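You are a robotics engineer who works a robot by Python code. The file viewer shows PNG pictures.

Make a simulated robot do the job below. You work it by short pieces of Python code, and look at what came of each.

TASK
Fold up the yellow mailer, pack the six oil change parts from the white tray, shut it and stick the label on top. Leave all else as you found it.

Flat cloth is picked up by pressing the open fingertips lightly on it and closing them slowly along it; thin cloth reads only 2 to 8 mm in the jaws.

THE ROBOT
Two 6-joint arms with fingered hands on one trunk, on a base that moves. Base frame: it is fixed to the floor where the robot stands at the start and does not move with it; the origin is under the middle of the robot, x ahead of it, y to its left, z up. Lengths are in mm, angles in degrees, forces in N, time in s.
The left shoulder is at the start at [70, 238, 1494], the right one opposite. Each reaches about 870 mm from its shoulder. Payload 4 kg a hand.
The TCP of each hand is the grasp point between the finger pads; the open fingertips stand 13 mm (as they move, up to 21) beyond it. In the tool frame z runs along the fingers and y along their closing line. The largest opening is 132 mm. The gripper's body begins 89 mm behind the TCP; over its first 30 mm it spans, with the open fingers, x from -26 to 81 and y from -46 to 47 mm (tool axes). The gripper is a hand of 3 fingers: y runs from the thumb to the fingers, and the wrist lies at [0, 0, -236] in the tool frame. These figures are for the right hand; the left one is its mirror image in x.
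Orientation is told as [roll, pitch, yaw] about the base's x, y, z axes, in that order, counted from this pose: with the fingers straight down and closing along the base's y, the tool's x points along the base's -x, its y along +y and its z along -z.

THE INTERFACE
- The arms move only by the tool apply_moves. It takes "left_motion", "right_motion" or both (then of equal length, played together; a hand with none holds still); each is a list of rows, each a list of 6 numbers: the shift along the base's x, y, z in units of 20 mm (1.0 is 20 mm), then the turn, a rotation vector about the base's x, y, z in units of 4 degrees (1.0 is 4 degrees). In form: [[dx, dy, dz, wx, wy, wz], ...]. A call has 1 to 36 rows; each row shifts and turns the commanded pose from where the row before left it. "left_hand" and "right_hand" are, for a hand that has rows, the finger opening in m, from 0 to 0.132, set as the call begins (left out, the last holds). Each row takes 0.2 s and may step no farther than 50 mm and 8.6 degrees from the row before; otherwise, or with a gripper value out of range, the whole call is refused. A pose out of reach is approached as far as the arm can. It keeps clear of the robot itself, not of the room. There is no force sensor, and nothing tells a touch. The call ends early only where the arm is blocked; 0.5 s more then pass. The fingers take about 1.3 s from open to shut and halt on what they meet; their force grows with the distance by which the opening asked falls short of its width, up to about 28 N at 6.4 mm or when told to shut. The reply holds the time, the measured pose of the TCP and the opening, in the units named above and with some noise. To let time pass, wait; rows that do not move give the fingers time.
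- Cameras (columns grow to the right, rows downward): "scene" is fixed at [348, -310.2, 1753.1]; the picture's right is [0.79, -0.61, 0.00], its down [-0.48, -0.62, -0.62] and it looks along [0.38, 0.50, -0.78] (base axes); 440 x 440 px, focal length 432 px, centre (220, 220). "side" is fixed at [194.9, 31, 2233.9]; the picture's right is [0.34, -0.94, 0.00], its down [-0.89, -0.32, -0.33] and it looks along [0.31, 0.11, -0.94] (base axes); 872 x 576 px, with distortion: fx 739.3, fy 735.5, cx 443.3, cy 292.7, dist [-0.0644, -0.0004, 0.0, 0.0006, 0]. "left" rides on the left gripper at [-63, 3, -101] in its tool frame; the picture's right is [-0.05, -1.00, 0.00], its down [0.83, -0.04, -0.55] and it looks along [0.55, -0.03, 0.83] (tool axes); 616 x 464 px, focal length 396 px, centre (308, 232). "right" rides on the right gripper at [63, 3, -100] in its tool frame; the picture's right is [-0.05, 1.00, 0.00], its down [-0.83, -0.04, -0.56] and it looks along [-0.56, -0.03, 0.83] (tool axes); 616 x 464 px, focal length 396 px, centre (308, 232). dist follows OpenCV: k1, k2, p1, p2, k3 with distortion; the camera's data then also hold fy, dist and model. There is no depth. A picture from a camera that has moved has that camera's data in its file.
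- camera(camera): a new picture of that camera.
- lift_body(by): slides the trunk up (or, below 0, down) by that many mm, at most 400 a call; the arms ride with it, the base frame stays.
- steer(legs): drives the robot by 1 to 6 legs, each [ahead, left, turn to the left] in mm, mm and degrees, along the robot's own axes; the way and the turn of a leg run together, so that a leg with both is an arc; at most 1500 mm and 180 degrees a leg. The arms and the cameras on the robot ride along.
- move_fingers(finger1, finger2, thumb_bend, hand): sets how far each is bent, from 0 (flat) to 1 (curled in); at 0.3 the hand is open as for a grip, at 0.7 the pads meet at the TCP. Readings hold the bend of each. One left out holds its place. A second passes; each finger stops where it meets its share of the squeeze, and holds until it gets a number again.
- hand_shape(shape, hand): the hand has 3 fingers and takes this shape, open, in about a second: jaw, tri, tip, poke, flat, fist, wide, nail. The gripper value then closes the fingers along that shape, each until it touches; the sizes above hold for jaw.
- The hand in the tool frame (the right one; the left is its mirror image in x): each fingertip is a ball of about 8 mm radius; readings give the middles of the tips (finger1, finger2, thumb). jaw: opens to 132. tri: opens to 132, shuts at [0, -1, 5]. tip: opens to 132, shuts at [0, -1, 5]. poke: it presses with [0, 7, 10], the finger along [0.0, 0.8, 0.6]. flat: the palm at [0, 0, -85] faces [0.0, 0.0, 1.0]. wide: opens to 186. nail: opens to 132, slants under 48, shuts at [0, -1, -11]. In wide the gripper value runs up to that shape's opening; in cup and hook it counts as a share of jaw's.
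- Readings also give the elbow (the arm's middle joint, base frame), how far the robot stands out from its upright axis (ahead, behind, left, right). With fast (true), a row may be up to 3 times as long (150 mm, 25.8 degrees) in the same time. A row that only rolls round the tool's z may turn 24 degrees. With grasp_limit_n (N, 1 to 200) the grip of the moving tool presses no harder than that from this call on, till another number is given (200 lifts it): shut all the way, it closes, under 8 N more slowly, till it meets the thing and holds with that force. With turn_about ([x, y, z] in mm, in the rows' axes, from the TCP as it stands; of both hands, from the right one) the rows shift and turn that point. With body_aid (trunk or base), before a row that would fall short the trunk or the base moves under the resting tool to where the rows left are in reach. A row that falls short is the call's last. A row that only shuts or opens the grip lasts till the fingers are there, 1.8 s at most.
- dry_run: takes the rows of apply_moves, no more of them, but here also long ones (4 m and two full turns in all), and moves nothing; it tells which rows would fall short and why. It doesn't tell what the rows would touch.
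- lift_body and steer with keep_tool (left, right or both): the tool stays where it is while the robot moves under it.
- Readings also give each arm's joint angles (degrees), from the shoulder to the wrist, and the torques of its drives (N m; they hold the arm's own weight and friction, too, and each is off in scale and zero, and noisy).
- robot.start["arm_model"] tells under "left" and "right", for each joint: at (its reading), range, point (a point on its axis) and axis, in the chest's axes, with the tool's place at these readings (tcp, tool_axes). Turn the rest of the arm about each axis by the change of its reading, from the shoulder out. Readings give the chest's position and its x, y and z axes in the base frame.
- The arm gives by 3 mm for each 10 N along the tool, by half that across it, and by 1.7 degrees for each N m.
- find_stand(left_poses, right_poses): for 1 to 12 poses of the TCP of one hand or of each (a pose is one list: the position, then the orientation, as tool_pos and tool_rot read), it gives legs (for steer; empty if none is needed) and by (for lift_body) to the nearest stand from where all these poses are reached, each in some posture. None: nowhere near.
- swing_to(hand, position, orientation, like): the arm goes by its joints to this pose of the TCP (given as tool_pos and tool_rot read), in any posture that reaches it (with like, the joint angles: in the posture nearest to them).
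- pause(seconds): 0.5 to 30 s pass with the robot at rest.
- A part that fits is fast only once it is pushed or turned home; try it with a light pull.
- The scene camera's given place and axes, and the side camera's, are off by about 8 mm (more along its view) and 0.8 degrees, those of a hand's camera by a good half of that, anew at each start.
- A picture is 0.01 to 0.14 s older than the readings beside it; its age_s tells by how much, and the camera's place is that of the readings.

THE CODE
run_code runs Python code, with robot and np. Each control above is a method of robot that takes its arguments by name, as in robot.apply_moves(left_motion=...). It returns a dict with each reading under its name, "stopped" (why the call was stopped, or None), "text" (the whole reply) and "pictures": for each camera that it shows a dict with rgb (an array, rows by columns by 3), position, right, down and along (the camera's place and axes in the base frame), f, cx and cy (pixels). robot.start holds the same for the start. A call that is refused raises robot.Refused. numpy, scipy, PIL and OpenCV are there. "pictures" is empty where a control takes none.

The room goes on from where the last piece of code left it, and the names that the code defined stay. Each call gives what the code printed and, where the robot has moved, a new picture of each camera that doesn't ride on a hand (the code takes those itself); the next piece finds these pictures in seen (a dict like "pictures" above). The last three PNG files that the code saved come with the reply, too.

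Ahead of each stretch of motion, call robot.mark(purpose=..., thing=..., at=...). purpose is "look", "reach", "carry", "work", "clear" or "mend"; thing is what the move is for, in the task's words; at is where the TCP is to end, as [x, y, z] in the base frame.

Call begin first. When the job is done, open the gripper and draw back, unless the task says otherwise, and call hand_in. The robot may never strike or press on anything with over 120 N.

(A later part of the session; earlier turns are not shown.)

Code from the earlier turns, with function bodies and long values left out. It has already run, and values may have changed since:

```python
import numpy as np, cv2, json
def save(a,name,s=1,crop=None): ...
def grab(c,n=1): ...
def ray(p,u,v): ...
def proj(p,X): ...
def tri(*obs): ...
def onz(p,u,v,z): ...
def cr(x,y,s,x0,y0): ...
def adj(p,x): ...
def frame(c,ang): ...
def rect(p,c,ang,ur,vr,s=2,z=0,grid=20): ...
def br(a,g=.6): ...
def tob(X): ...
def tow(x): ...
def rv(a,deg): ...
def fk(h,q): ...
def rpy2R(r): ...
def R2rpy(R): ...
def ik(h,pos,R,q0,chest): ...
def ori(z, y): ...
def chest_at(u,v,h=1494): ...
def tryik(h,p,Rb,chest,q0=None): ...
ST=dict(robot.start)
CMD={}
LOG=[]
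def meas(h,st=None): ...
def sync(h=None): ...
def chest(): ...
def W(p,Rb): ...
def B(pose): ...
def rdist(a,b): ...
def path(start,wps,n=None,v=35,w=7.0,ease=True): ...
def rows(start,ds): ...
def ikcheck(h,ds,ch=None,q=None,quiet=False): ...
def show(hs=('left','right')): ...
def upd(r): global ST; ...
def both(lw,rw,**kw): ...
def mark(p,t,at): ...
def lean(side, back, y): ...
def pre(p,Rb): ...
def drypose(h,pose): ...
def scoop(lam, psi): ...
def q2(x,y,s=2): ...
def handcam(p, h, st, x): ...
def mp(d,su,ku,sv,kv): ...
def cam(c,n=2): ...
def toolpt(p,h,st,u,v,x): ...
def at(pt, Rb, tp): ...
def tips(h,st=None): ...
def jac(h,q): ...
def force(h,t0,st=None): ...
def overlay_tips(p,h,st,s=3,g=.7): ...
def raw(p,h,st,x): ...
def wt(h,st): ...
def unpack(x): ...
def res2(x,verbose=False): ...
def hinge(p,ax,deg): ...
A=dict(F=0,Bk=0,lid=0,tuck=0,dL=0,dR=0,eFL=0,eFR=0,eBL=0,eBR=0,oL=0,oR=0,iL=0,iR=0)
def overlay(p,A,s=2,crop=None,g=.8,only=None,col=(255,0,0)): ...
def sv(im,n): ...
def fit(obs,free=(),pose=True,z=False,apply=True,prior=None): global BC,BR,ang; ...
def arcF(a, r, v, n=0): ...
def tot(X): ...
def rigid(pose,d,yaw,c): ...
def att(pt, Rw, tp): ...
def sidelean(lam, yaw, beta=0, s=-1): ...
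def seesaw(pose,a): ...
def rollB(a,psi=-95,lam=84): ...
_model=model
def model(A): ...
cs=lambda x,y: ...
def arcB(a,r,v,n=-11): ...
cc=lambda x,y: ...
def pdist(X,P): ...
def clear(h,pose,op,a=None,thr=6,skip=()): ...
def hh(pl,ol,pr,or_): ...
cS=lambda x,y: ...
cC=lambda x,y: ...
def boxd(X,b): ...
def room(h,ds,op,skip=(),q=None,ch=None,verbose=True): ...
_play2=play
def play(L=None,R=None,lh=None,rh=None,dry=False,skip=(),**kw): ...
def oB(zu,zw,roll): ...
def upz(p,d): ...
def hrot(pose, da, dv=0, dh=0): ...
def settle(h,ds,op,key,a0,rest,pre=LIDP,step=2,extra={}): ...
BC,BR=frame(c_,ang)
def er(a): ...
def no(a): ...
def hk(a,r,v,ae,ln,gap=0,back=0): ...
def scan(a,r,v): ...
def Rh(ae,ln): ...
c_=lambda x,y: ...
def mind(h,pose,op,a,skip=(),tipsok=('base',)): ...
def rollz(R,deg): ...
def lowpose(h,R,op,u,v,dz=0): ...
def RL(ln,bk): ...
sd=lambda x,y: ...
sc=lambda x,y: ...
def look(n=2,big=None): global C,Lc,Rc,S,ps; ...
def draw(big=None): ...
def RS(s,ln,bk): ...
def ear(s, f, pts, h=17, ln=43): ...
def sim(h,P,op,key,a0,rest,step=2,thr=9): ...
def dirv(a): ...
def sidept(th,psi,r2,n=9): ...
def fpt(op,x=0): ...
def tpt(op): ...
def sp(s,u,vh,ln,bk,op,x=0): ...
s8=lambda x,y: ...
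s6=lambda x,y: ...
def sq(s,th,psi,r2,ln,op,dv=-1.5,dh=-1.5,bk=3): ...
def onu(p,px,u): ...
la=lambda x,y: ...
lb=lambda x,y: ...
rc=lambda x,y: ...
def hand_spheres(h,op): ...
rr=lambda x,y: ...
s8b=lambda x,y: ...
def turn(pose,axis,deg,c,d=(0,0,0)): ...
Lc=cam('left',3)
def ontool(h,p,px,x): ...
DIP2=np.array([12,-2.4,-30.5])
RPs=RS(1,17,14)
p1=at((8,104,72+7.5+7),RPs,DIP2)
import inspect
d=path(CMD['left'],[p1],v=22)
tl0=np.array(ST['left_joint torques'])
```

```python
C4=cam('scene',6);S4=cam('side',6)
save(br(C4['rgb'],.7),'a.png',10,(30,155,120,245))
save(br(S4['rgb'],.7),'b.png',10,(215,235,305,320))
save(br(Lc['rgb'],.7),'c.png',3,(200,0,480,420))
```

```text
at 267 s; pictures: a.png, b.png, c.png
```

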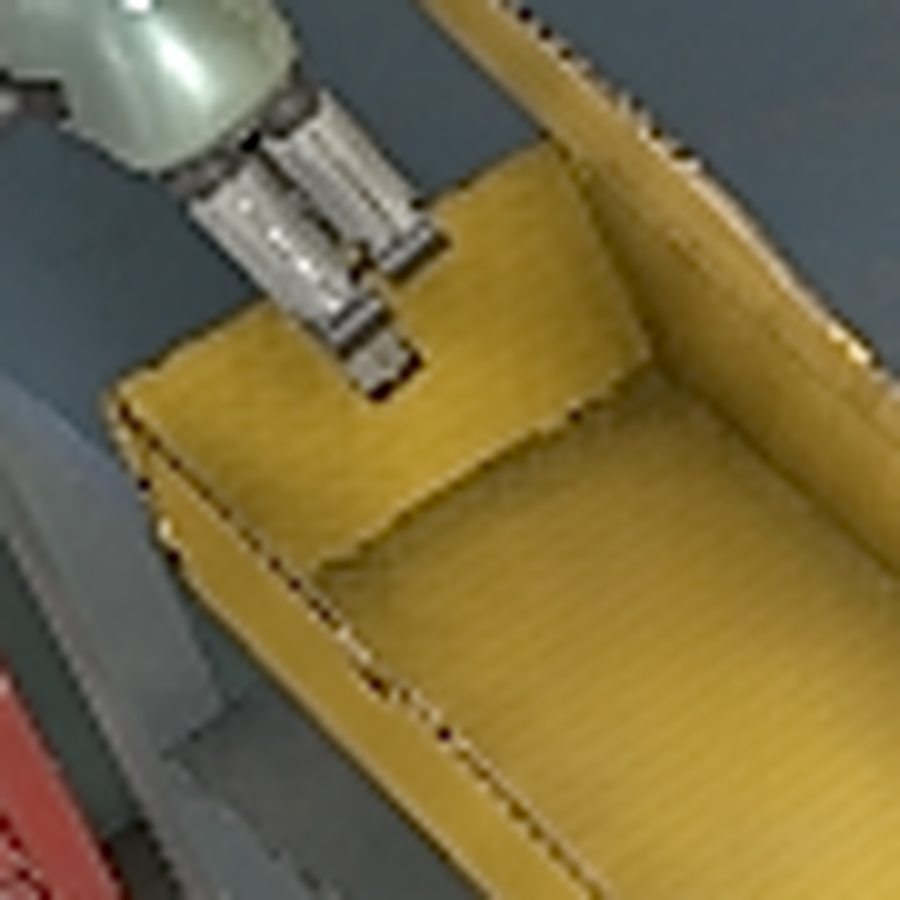

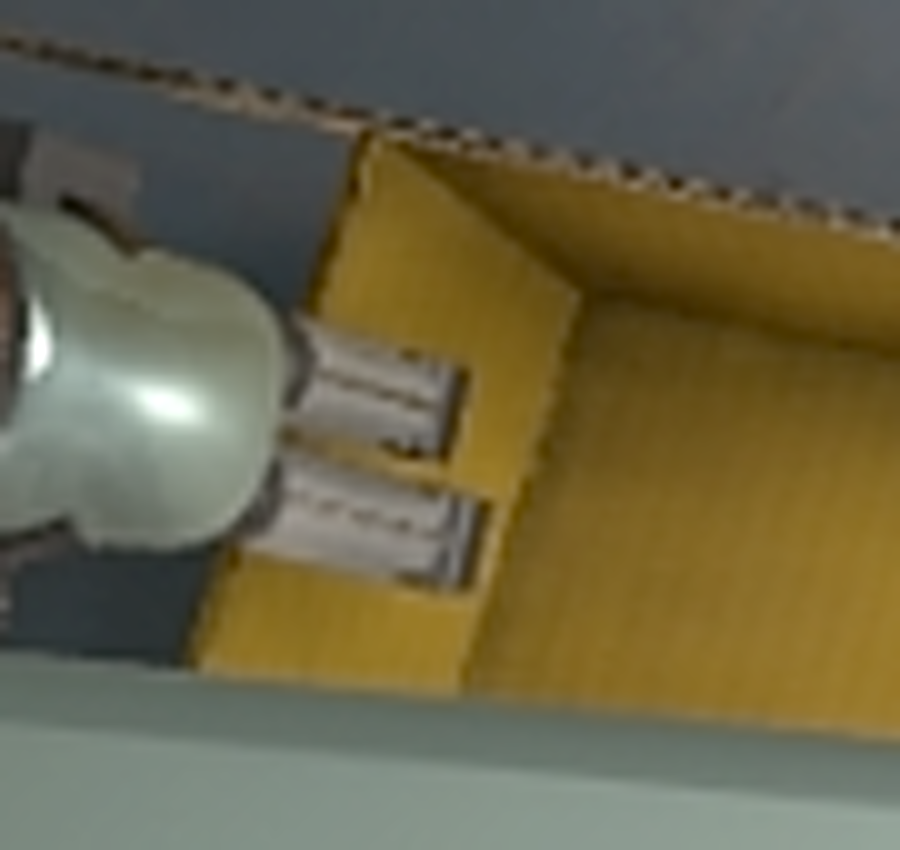

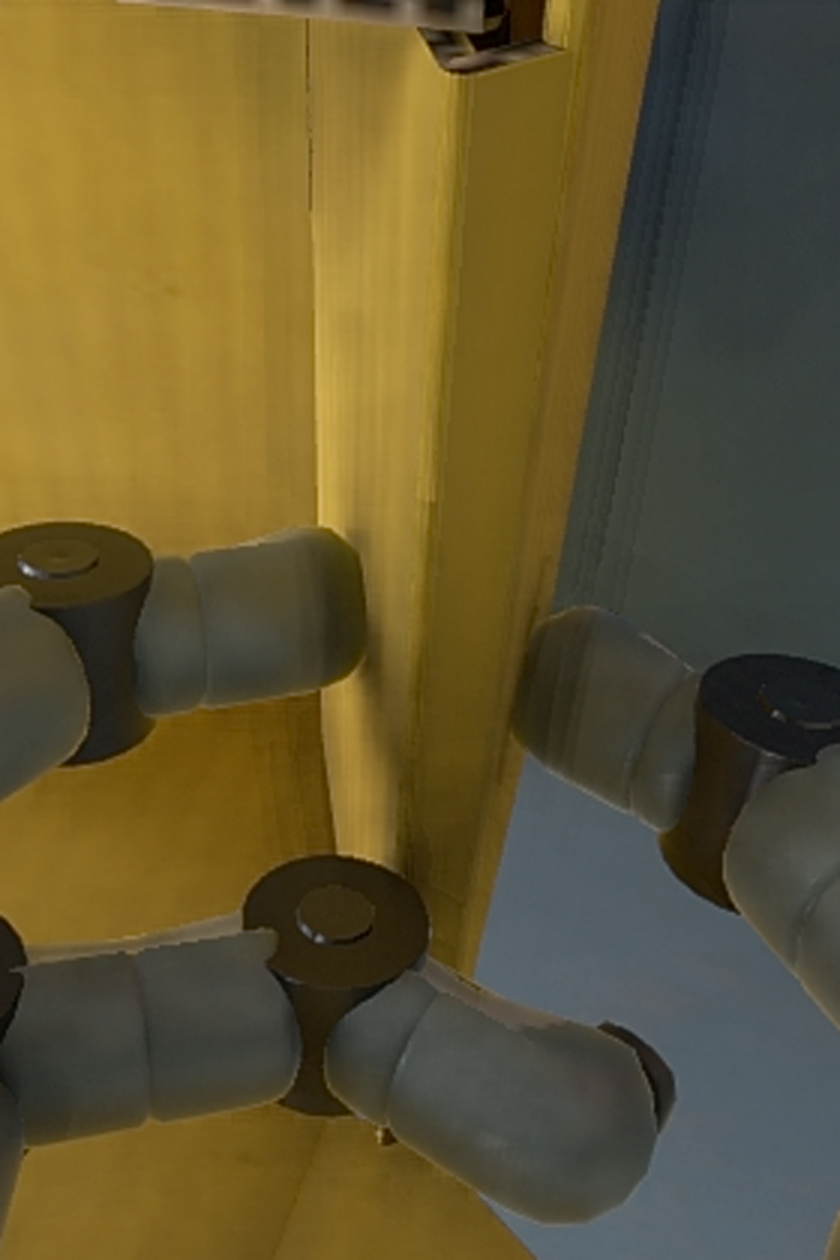

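```python
p2=upz(p1,-14)
mark('work','left inner wall of the mailer',p2[0])
play(L=path(CMD['left'],[p2],v=5,ease=False))
show();print(tips('left'),ST['left_bend'],ST['left_fingertips'],force('left',tl0))
p,R=B(meas('left'));print('knuckle',p+R@np.array(DIP2))
look(2)
C4=cam('scene',6);S4=cam('side',6)
save(br(C4['rgb'],.7),'a.png',10,(30,155,120,245))
save(br(S4['rgb'],.7),'b.png',10,(215,235,305,320))
save(br(Lc['rgb'],.7),'c.png',3,(200,0,480,420))
```

```text
left box pos [ 1.9 95.2 49.9] meas-cmd [-1.3  2.2  8. ] rot dev [ 0.6 -0.3  0.4] w 14.8 fingers q [-19.0, -6.8, 0.0, 109.1, 11.8, -78.9, -102.4] tq [-1.62, -0.64, -0.16, 1.39, -0.52, -0.51, 0.0]
right box pos [  -5.6 -109.8   36.4] meas-cmd [ 0.9  2.  -0.4] rot dev [-0.3 -0.1 -0.3] w 136.1 fingers q [-10.3, 5.0, 0.0, 78.2, 69.9, -80.2, -12.1] tq [3.57, 0.64, -0.14, 4.92, 0.44, -0.12, -0.01]
[[-10.7  98.4  53.3]
 [  4.2 127.7  89.1]
 [  3.4 123.2  43.1]] [0.77, 1.0, 0.45] [[-11.4, -1.4, -7.0], [12.0, -21.0, -44.9], [-0.1, -28.8, -0.9]] [-0.8  1.6 14.7]
knuckle [  6.4 105.9  80.7]
at 268 s; pictures: scene, side, a.png, b.png, c.png
```

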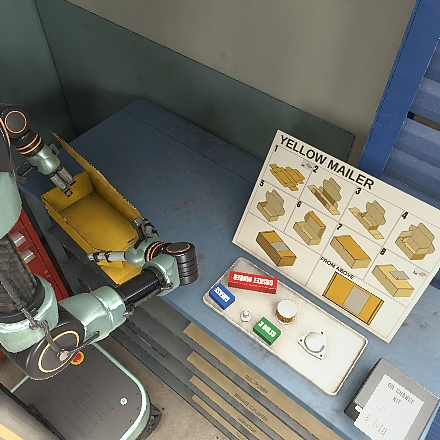

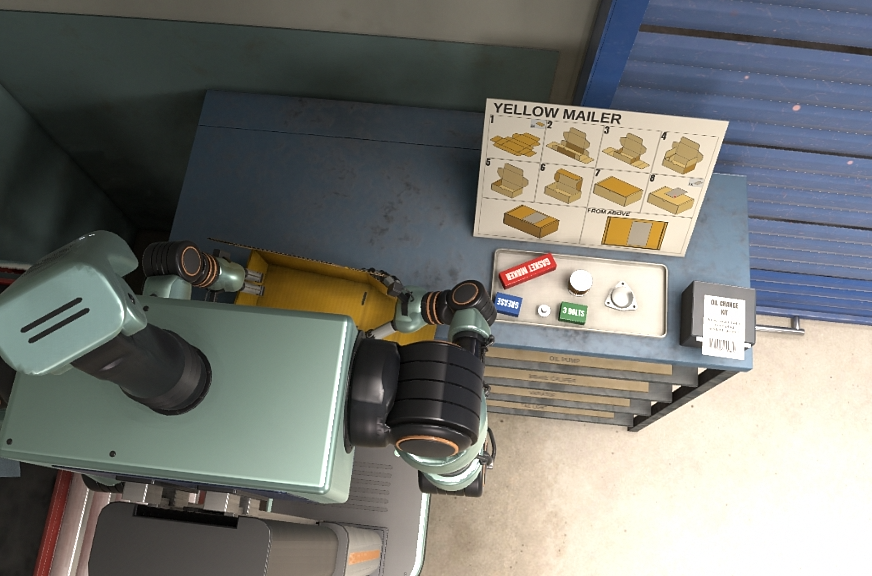

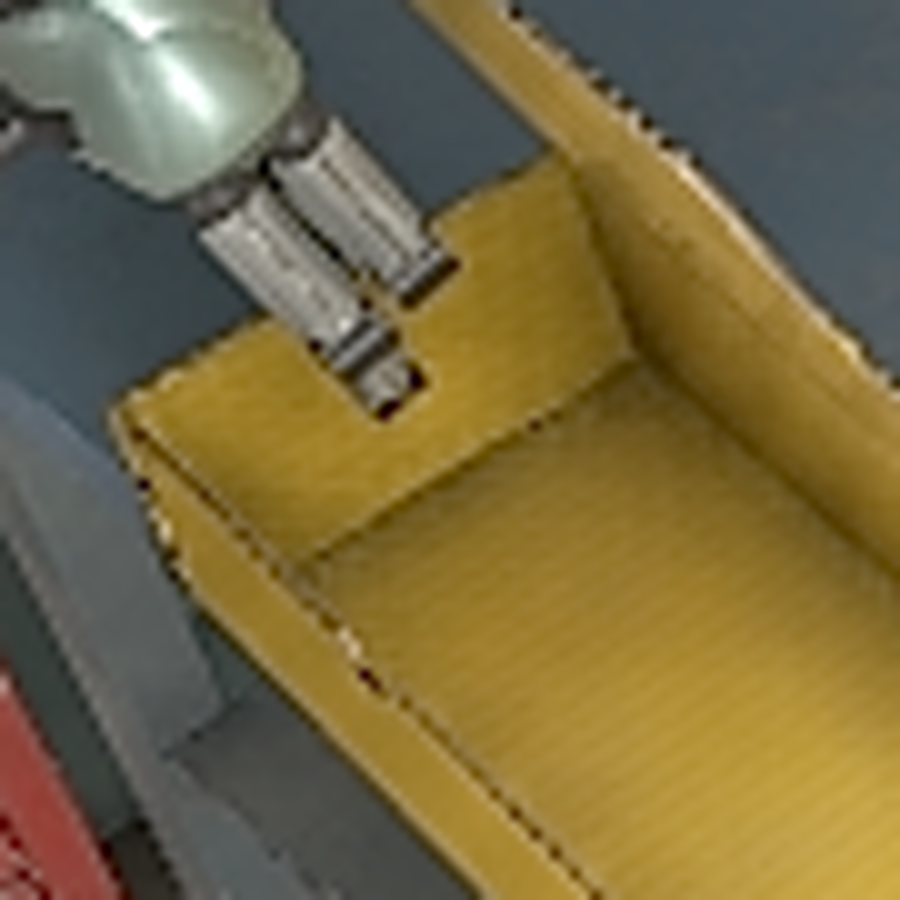

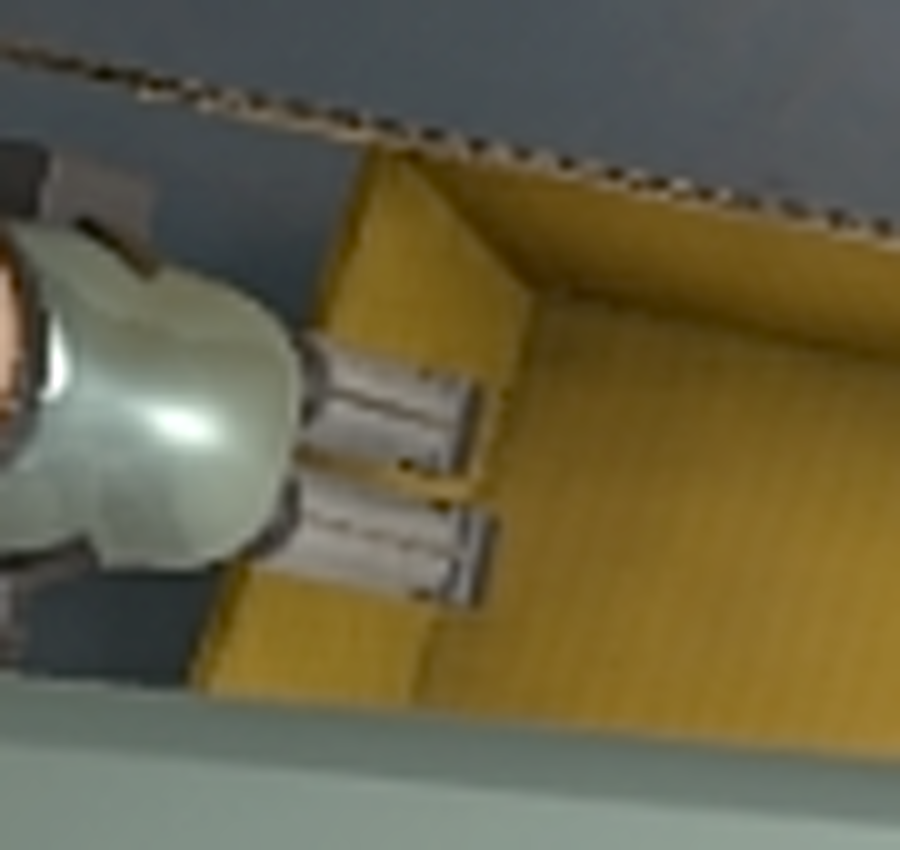

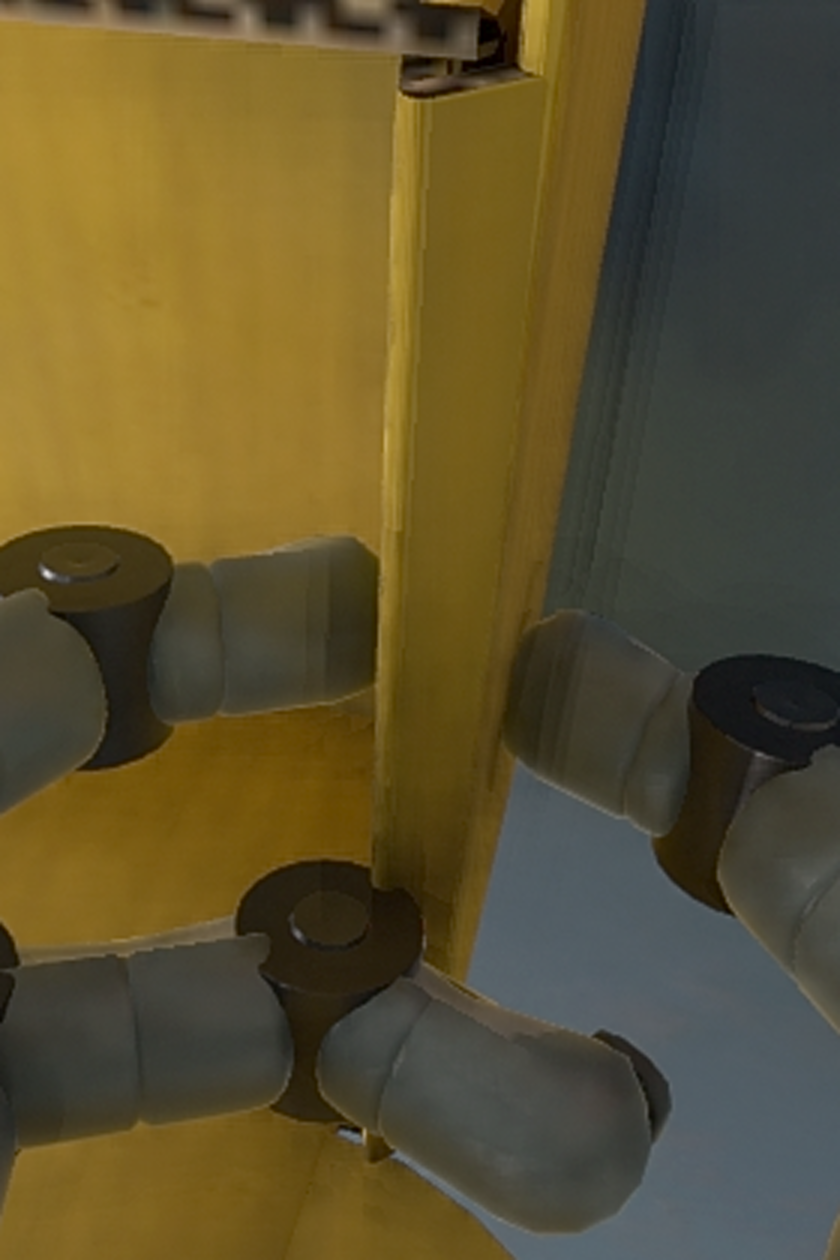

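```python
p3=upz(p1,-21)
play(L=path(CMD['left'],[p3],v=4,ease=False))
show();print(tips('left'),ST['left_bend'],ST['left_fingertips'],force('left',tl0))
p,R=B(meas('left'));print('knuckle',p+R@np.array(DIP2))
look(2)
C4=cam('scene',6);S4=cam('side',6)
save(br(C4['rgb'],.7),'a.png',10,(30,155,120,245))
save(br(S4['rgb'],.7),'b.png',10,(215,235,305,320))
save(br(Lc['rgb'],.7),'c.png',3,(200,0,480,420))
```

```text
left box pos [ 1.9 93.3 47.5] meas-cmd [-1.4  0.3 12.6] rot dev [ 1.1 -0.6  0.5] w 14.6 fingers q [-19.1, -7.1, 0.0, 108.8, 11.2, -78.1, -102.6] tq [-3.34, 0.6, -0.14, -2.38, -1.32, -0.62, 0.07]
right box pos [  -6.  -108.    37.4] meas-cmd [0.5 3.7 0.6] rot dev [-0.3 -0.2 -0.2] w 136.4 fingers q [-10.4, 5.0, 0.0, 78.2, 69.8, -80.2, -12.1] tq [3.06, 1.68, 0.0, 4.56, 0.3, -0.04, -0.03]
[[-10.6  98.2  51.4]
 [  3.4 125.7  88.8]
 [  3.4 121.3  40.9]] [0.78, 1.0, 0.45] [[-11.1, -2.9, -8.0], [12.0, -20.7, -46.7], [-0.1, -28.8, -0.9]] [-2.9  1.1 26. ]
knuckle [  6.2 103.7  78.4]
at 269 s; pictures: scene, side, a.png, b.png, c.png
```

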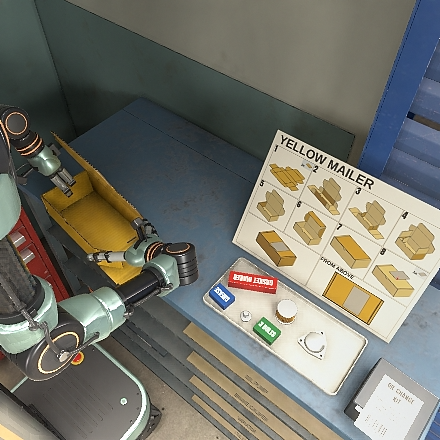

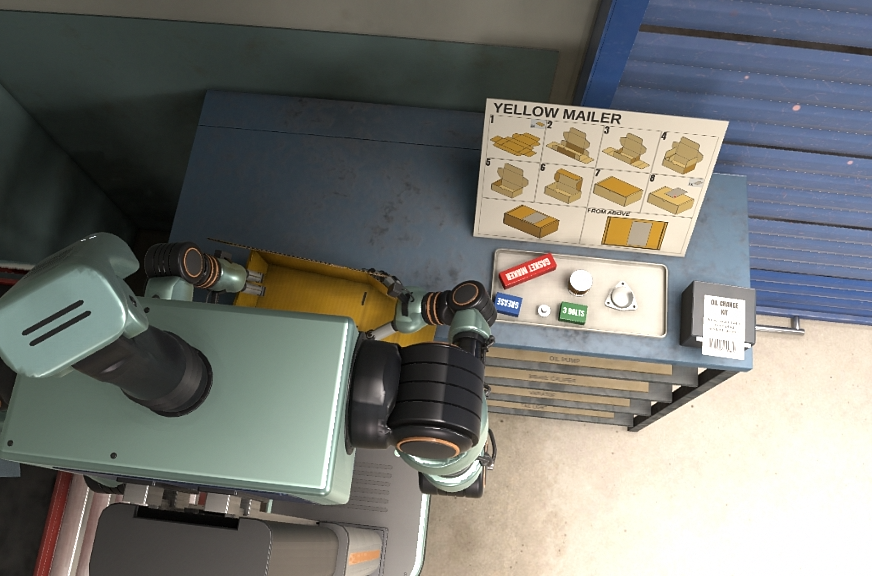

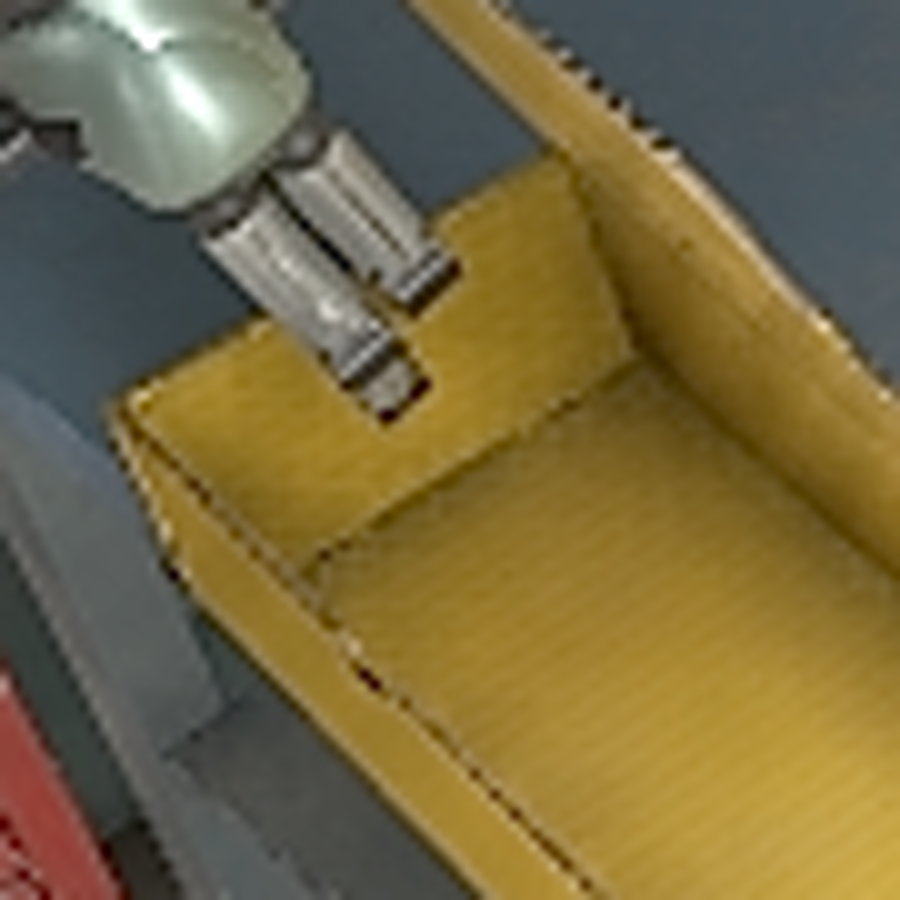

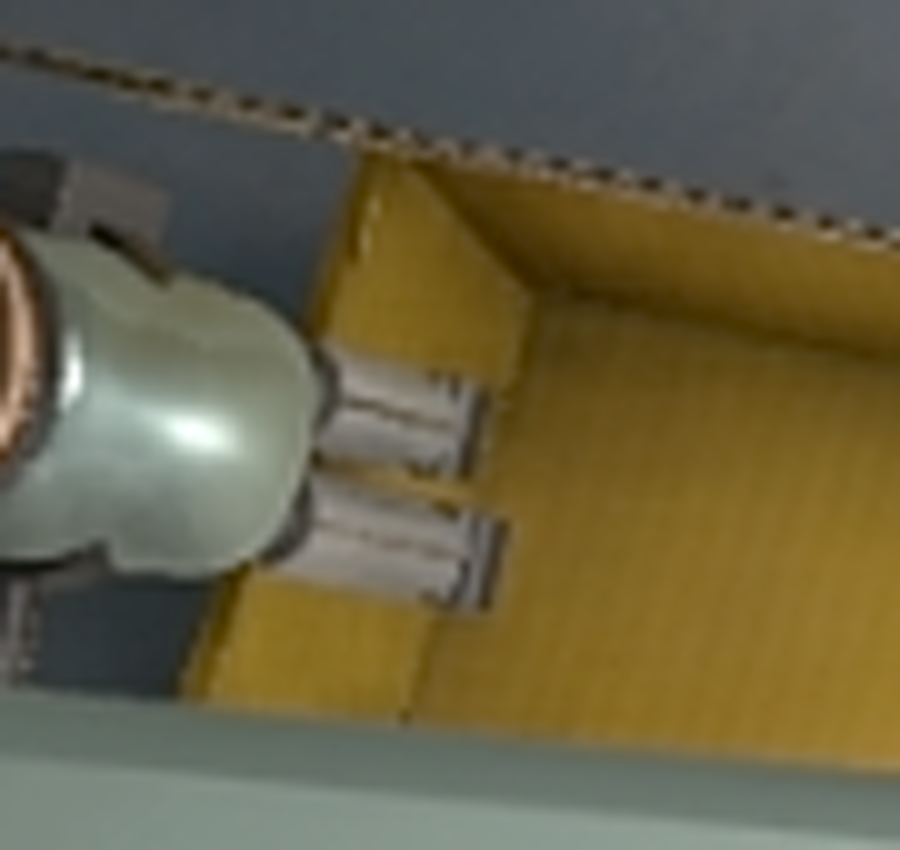

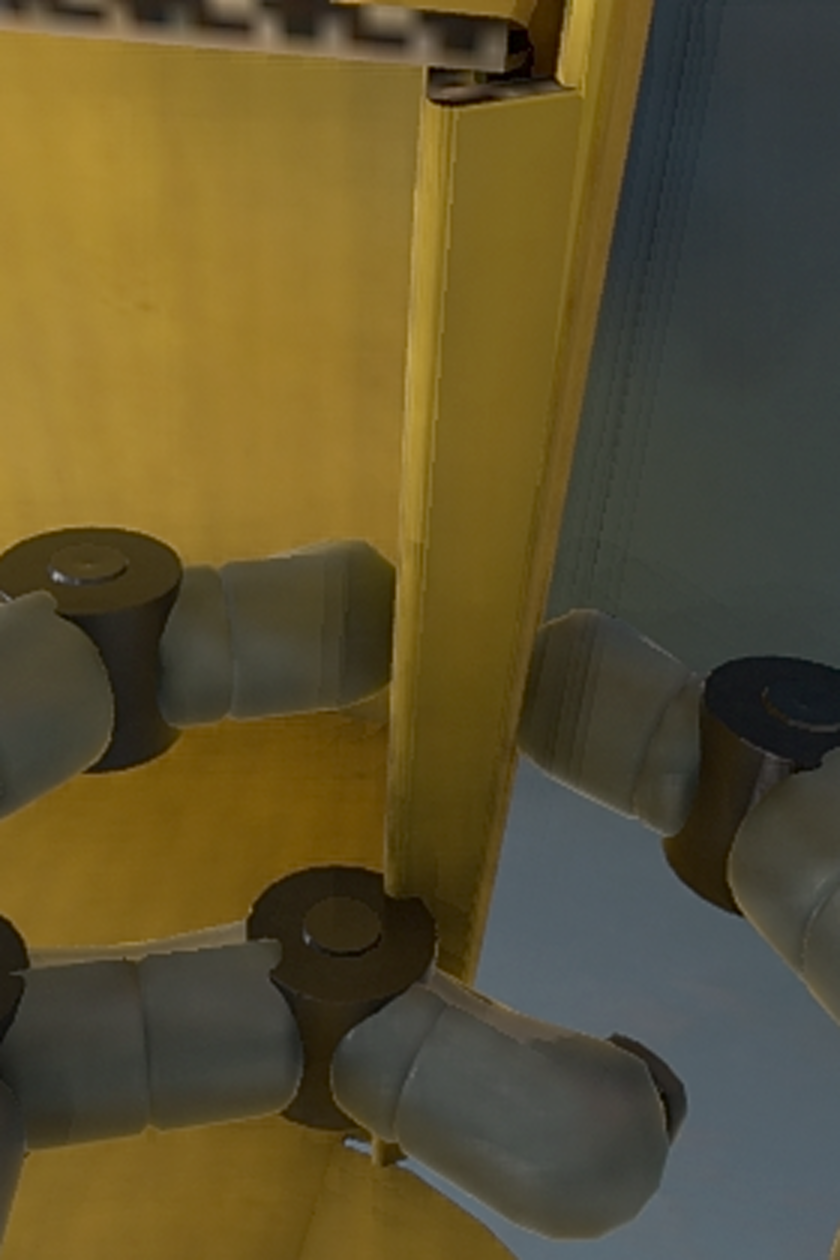

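```python
mark('clear','left inner wall of the mailer',p1[0])
r=upd(robot.move_fingers(finger1=0.55,thumb_bend=0.42,hand='left'))
play(L=path(CMD['left'],[upz(p1,4)],v=10,ease=False))
show();print(tips('left'),ST['left_bend'],ST['left_fingertips'],force('left',tl0))
look(2)
C4=cam('scene',6);S4=cam('side',6)
save(br(C4['rgb'],.7),'a.png',10,(30,155,120,245))
save(br(S4['rgb'],.7),'b.png',10,(215,235,305,320))
save(br(Lc['rgb'],.7),'c.png',3,(200,0,480,420))
```

```text
left box pos [-0.4 93.7 60.3] meas-cmd [-3.7  0.7  0.4] rot dev [0.1 0.2 0.4] w 64.0 fingers q [-19.5, -6.8, 0.0, 111.7, 12.1, -81.4, -101.9] tq [2.5, -0.88, -0.12, 6.1, 0.33, 0.11, -0.01]
right box pos [  -4.8 -109.2   37. ] meas-cmd [1.6 2.6 0.2] rot dev [-0.4 -0.2 -0.6] w 135.1 fingers q [-10.5, 5.0, 0.0, 78.5, 69.9, -80.1, -12.1] tq [3.8, 0.6, -0.1, 4.73, 0.64, -0.11, -0.02]
[[-13.1  60.6  61.8]
 [  2.4 125.9  97.8]
 [  2.9 136.2  46. ]] [0.55, 0.99, 0.38] [[-12.2, 33.0, 5.0], [11.8, -20.8, -43.3], [0.0, -44.9, 2.1]] [-0.7  0.5  1.2]
at 272 s; pictures: scene, side, a.png, b.png, c.png
```

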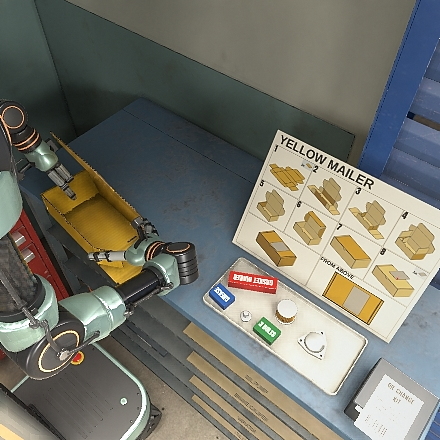

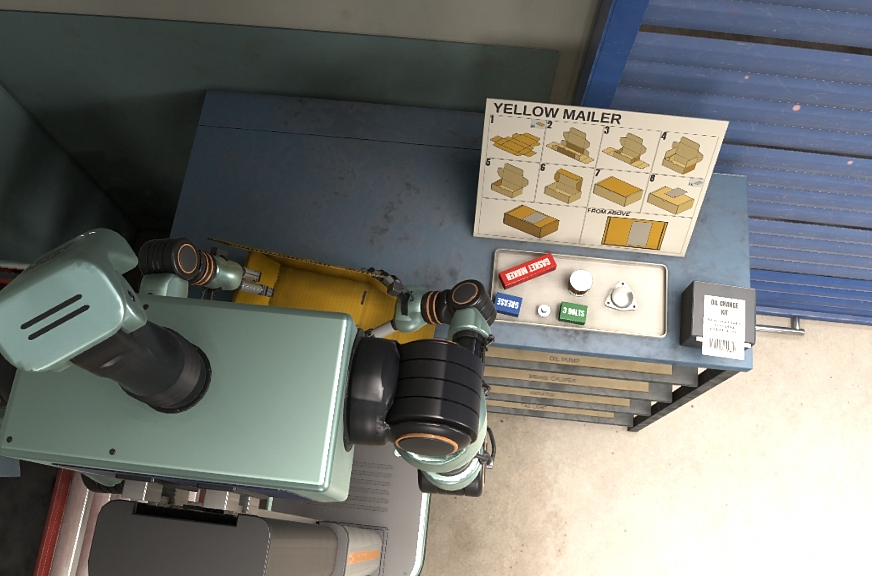

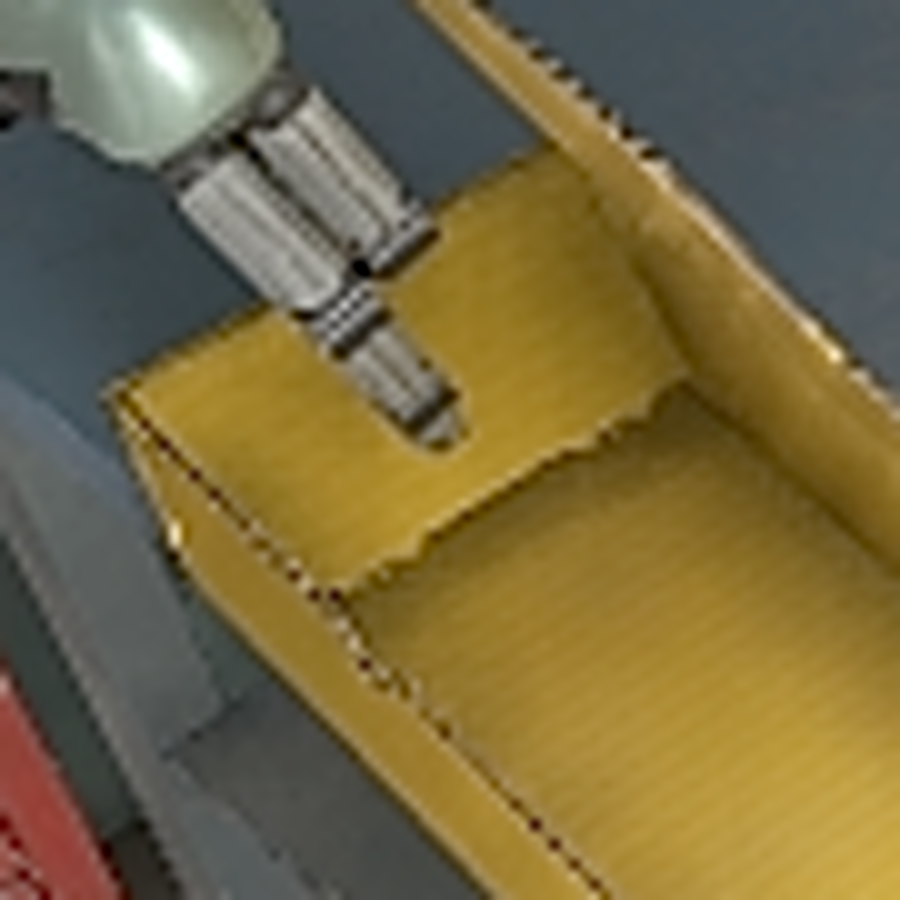

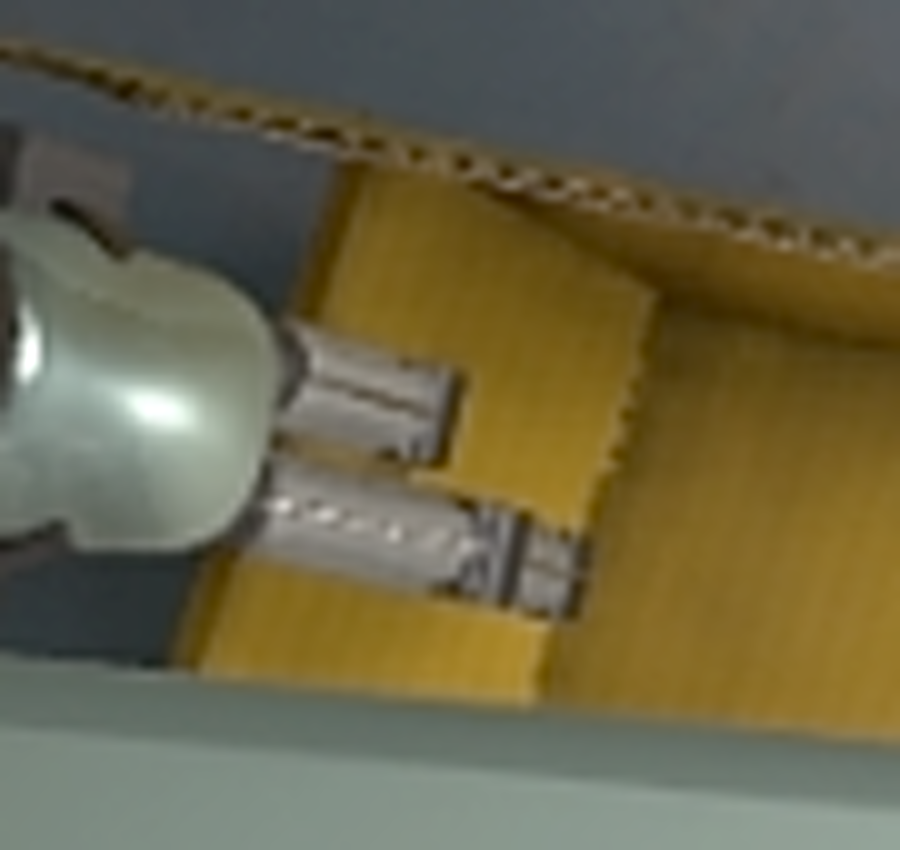

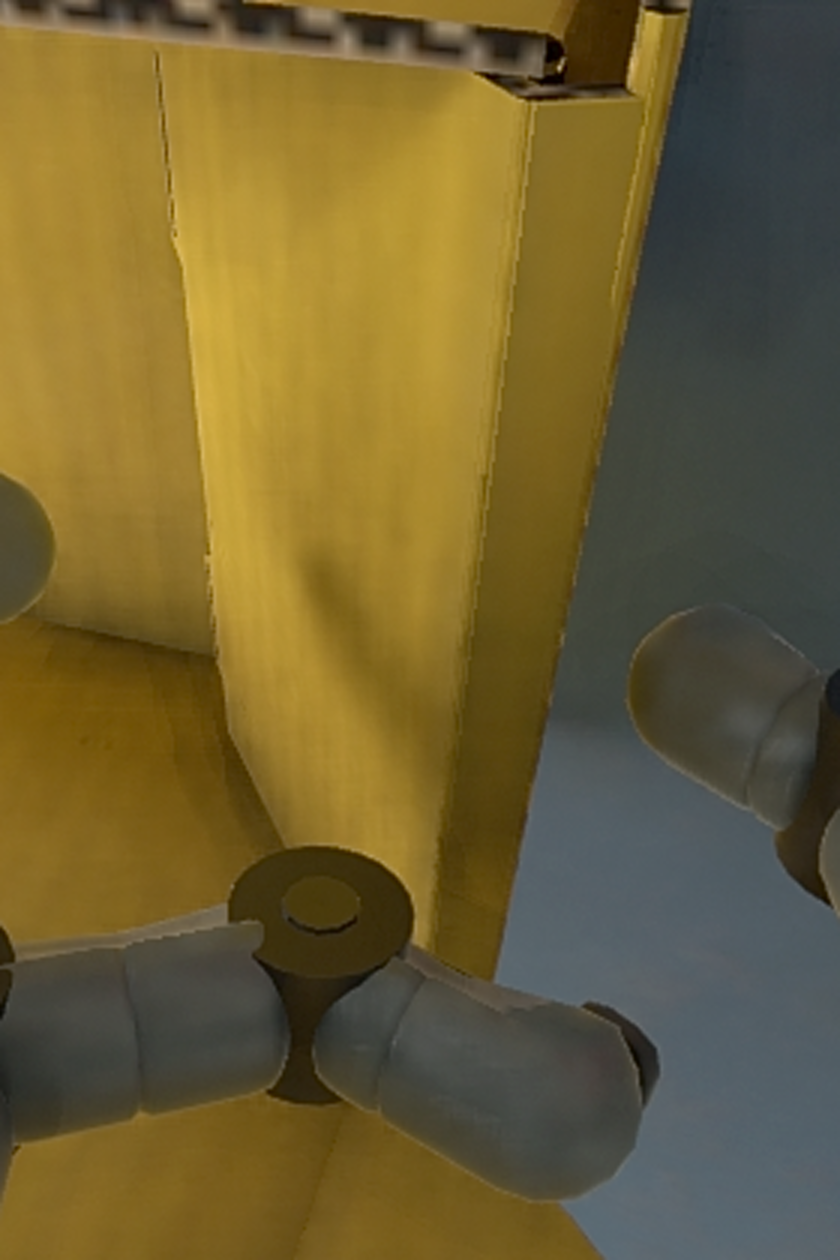

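```python
def camat(st,h='left',ref=None,refst=None):
    ref=ref or Lc;refst=refst or ST
    p0,R0=meas(h,refst);p,R=meas(h,st);q=dict(ref);D=R@R0.T
    q['position']=p+D@(ref['position']-p0)
    for k in('right','down','along'):q[k]=D@ref[k]
    return q
c3=lambda x,y:cr(x,y,3,200,0)
for nm,i,pin,pout,pwall in (('pinch',-5,(450,70),(566,52),None),('15N',-4,(403,93),(540,76),None),('26N',-3,(430,100),(580,93),None),('rel',-1,(522,100),(636,96),None)):
    q=camat(LOG[i]);print(nm,'cam',tob(q['position']).round(),[onu(q,c3(*x),-63.7).round(1) for x in(pin,pout)])
s10=lambda x,y:cr(x,y,10,215,235);c10=lambda x,y:cr(x,y,10,30,155)
for nm,a,b in(('pinch',(580,290),(650,352)),('15N',(528,290),(632,352)),('26N',(530,290),(632,355)),('rel',(655,292),(688,376))):
    X,e=tri((S4,*s10(*a)),(C4,*c10(*b)));print(nm,tob(X).round(1),np.round(e,1),onu(S4,s10(*a),60.6).round(1),tob(onz(S4,*s10(*a),BC[2]+2.5)).round(1),tob(onz(C4,*c10(*b),BC[2]+2.5)).round(1))
print(tob(S4['position']),tob(C4['position']))
look(4)
C4=cam('scene',6);S4=cam('side',6)
save(br(C4['rgb'],.7),'a.png',10,(30,155,120,245))
save(br(Lc['rgb'],.7),'b.png',2)
sv(overlay(Lc,A,2),'c.png')
```

```text
pinch cam [-87. 124. 139.] [array([-63.7, 110.5,  71.4]), array([-63.7, 116.1,  67.1])]
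15N cam [-87. 124. 131.] [array([-63.7, 109.9,  70.2]), array([-63.7, 116.1,  66.4])]
26N cam [-88. 121. 129.] [array([-63.7, 109. ,  67.6]), array([-63.7, 116.2,  65. ])]
rel cam [-89. 123. 142.] [array([-63.7, 113.6,  74.7]), array([-63.7, 119.5,  72.6])]
pinch [57.5 82.2 19.4] [0.4 0.4] [60.6 84.9 11.2] [63.4 87.7  2.5] [63.6 97.7  2.5]
15N [58.7 95.9  8.3] [0.7 0.7] [60.6 97.1  4.6] [61.3 97.9  2.5] [ 60.1 101.2   2.5]
26N [58.7 95.8  7.5] [1. 1.] [60.6 96.7  4.9] [61.4 97.5  2.5] [ 59.5 100.2   2.5]
rel [59.8 67.6 19.8] [0.7 0.7] [60.6 67.7 19.4] [66.1 73.1  2.5] [65.8 83.1  2.5]
[-377.6 -356.6 1355. ] [-274.9 -706.7  874.4]
at 272 s; pictures: a.png, b.png, c.png
```

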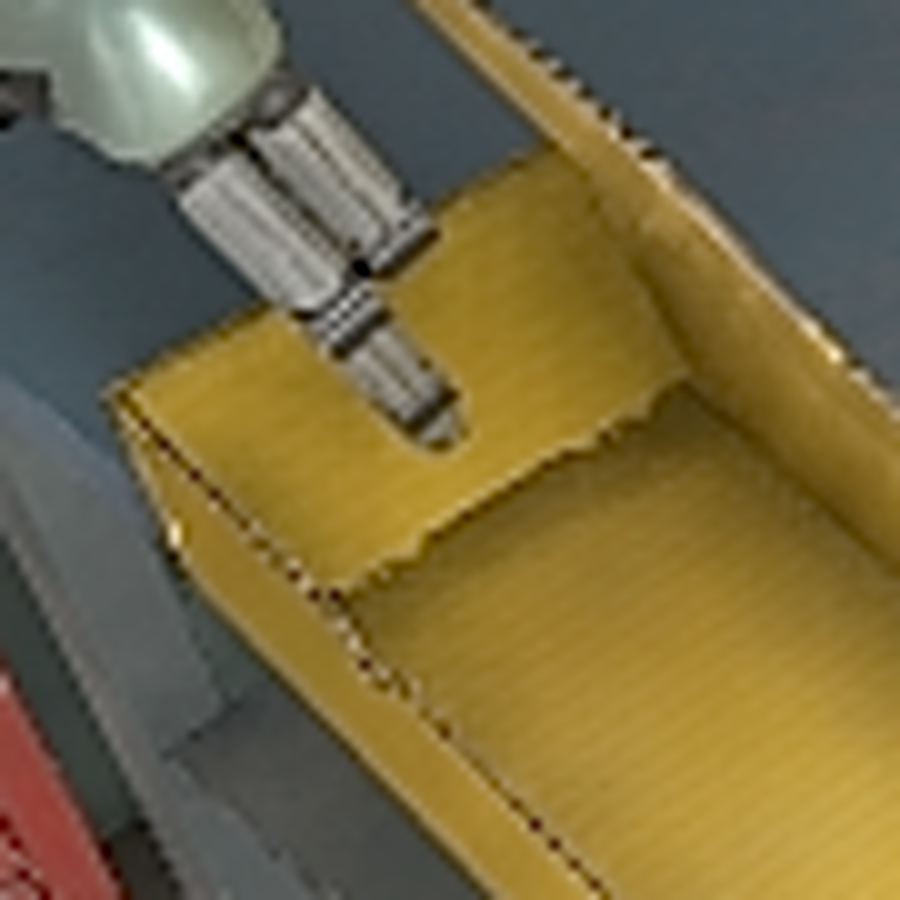

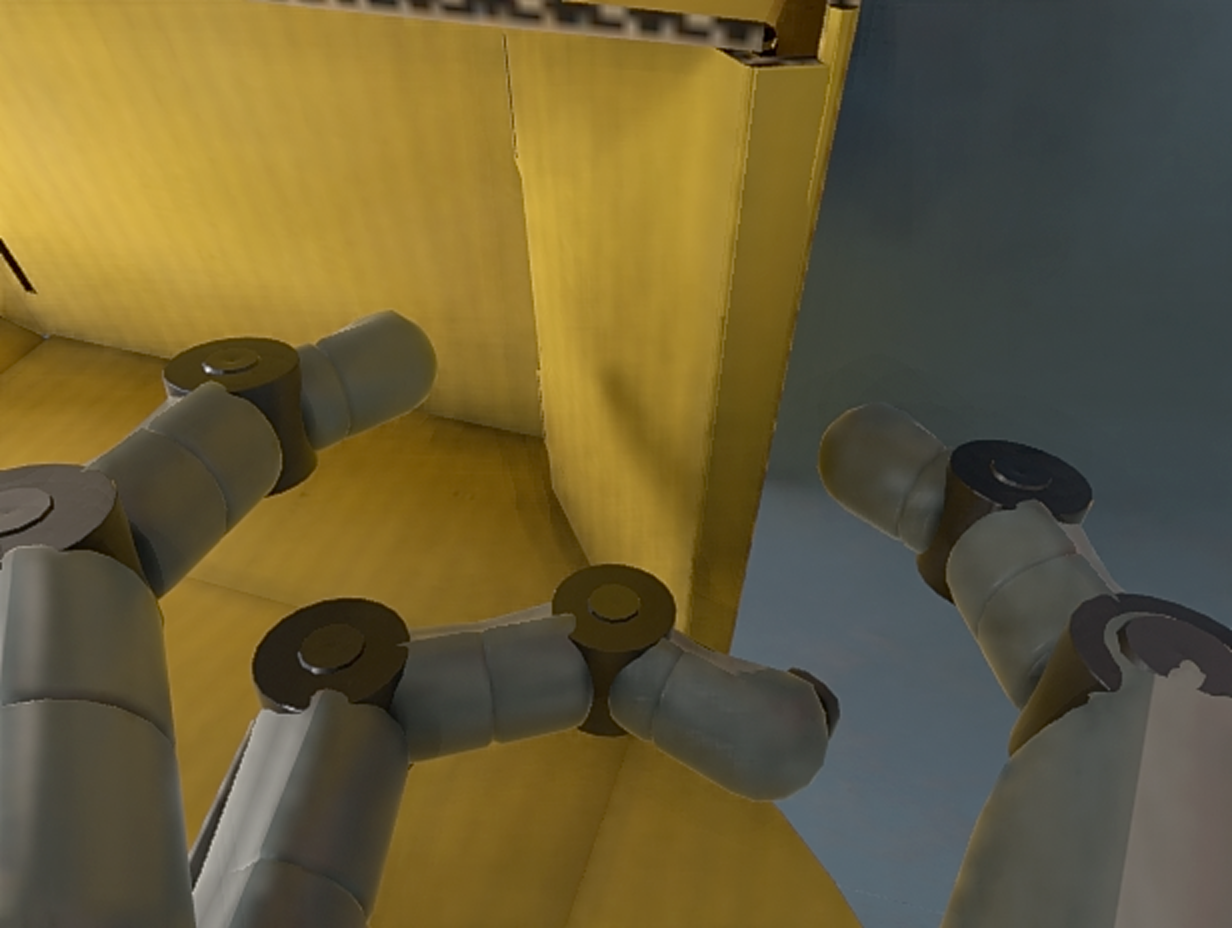

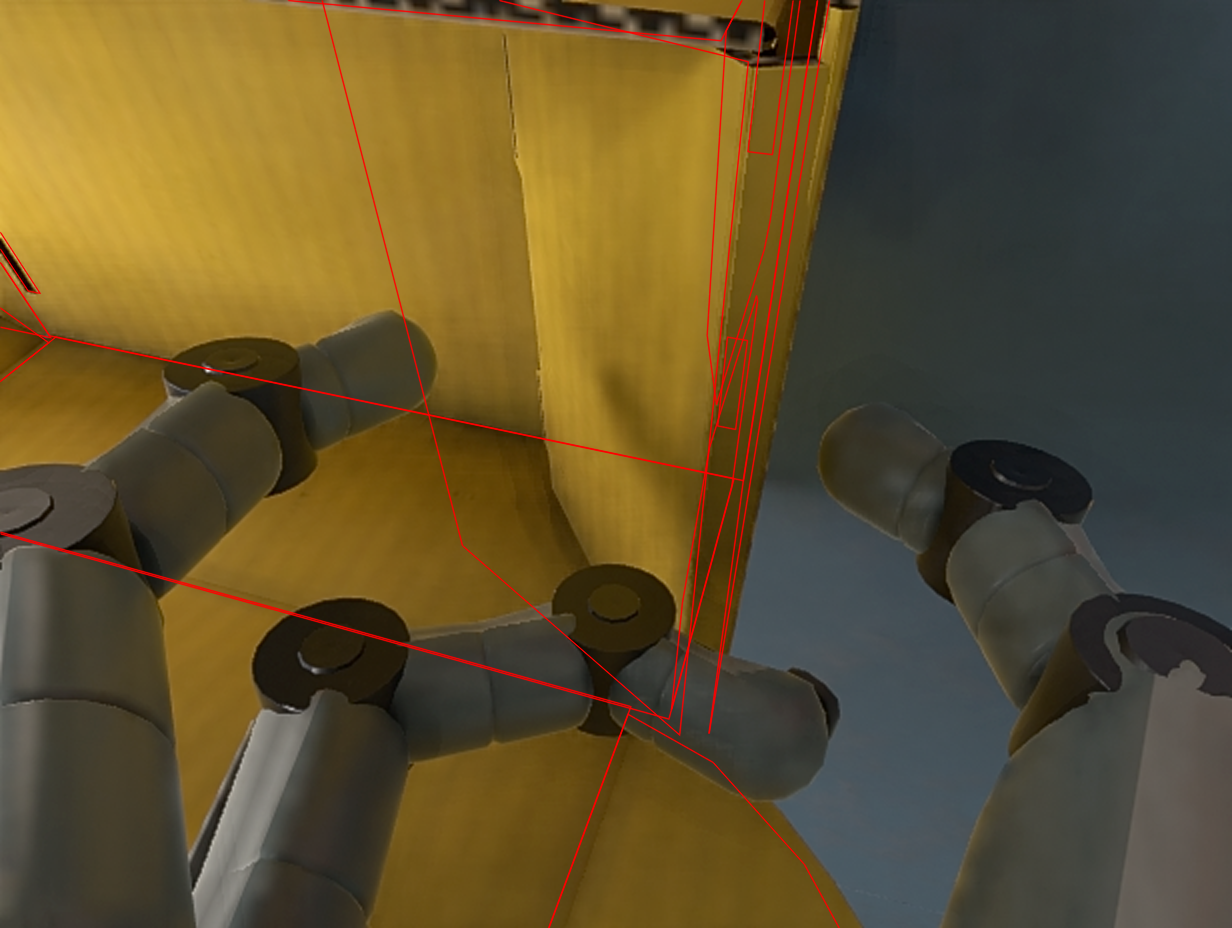

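```python
def footpics(n=6):
    global C4,S4
    look(2);C4=cam('scene',n);S4=cam('side',n)
    save(br(C4['rgb'],.7),'a.png',10,(30,155,120,245))
    save(br(S4['rgb'],.7),'b.png',10,(215,235,305,320))
    save(br(Lc['rgb'],.7),'c.png',3,(200,0,480,420))
    show(('left',));print(tips('left'),ST['left_bend'],ST['left_fingertips'],force('left',tl0))
    p,R=B(meas('left'));print('knuckle',p+R@np.array(DIP2))
q1=at((8,108,80),RPs,DIP2)
mark('mend','left inner wall of the mailer',q1[0])
play(L=path(CMD['left'],[q1],v=6,ease=False))
r=upd(robot.move_fingers(finger1=0.88,thumb_bend=0.585,hand='left'))
footpics()
```

```text
left box pos [-0.2 99.4 49.9] meas-cmd [-3.5  2.4  0.5] rot dev [0.2 0.1 0.4] w 19.7 fingers q [-19.0, -5.6, 0.0, 109.6, 13.1, -79.5, -101.7] tq [1.21, -2.02, -0.17, 5.78, 0.44, -0.08, -0.06]
[[-12.7  93.7  50.4]
 [  2.7 132.6  86.1]
 [  1.2 124.9  42.6]] [0.73, 0.99, 0.44] [[-12.0, 6.4, -1.7], [11.7, -22.2, -42.3], [-0.2, -26.5, 0.0]] [-0.1  2.1  2.4]
knuckle [  4.5 110.3  80.6]
at 274 s; pictures: scene, side, a.png, b.png, c.png
```

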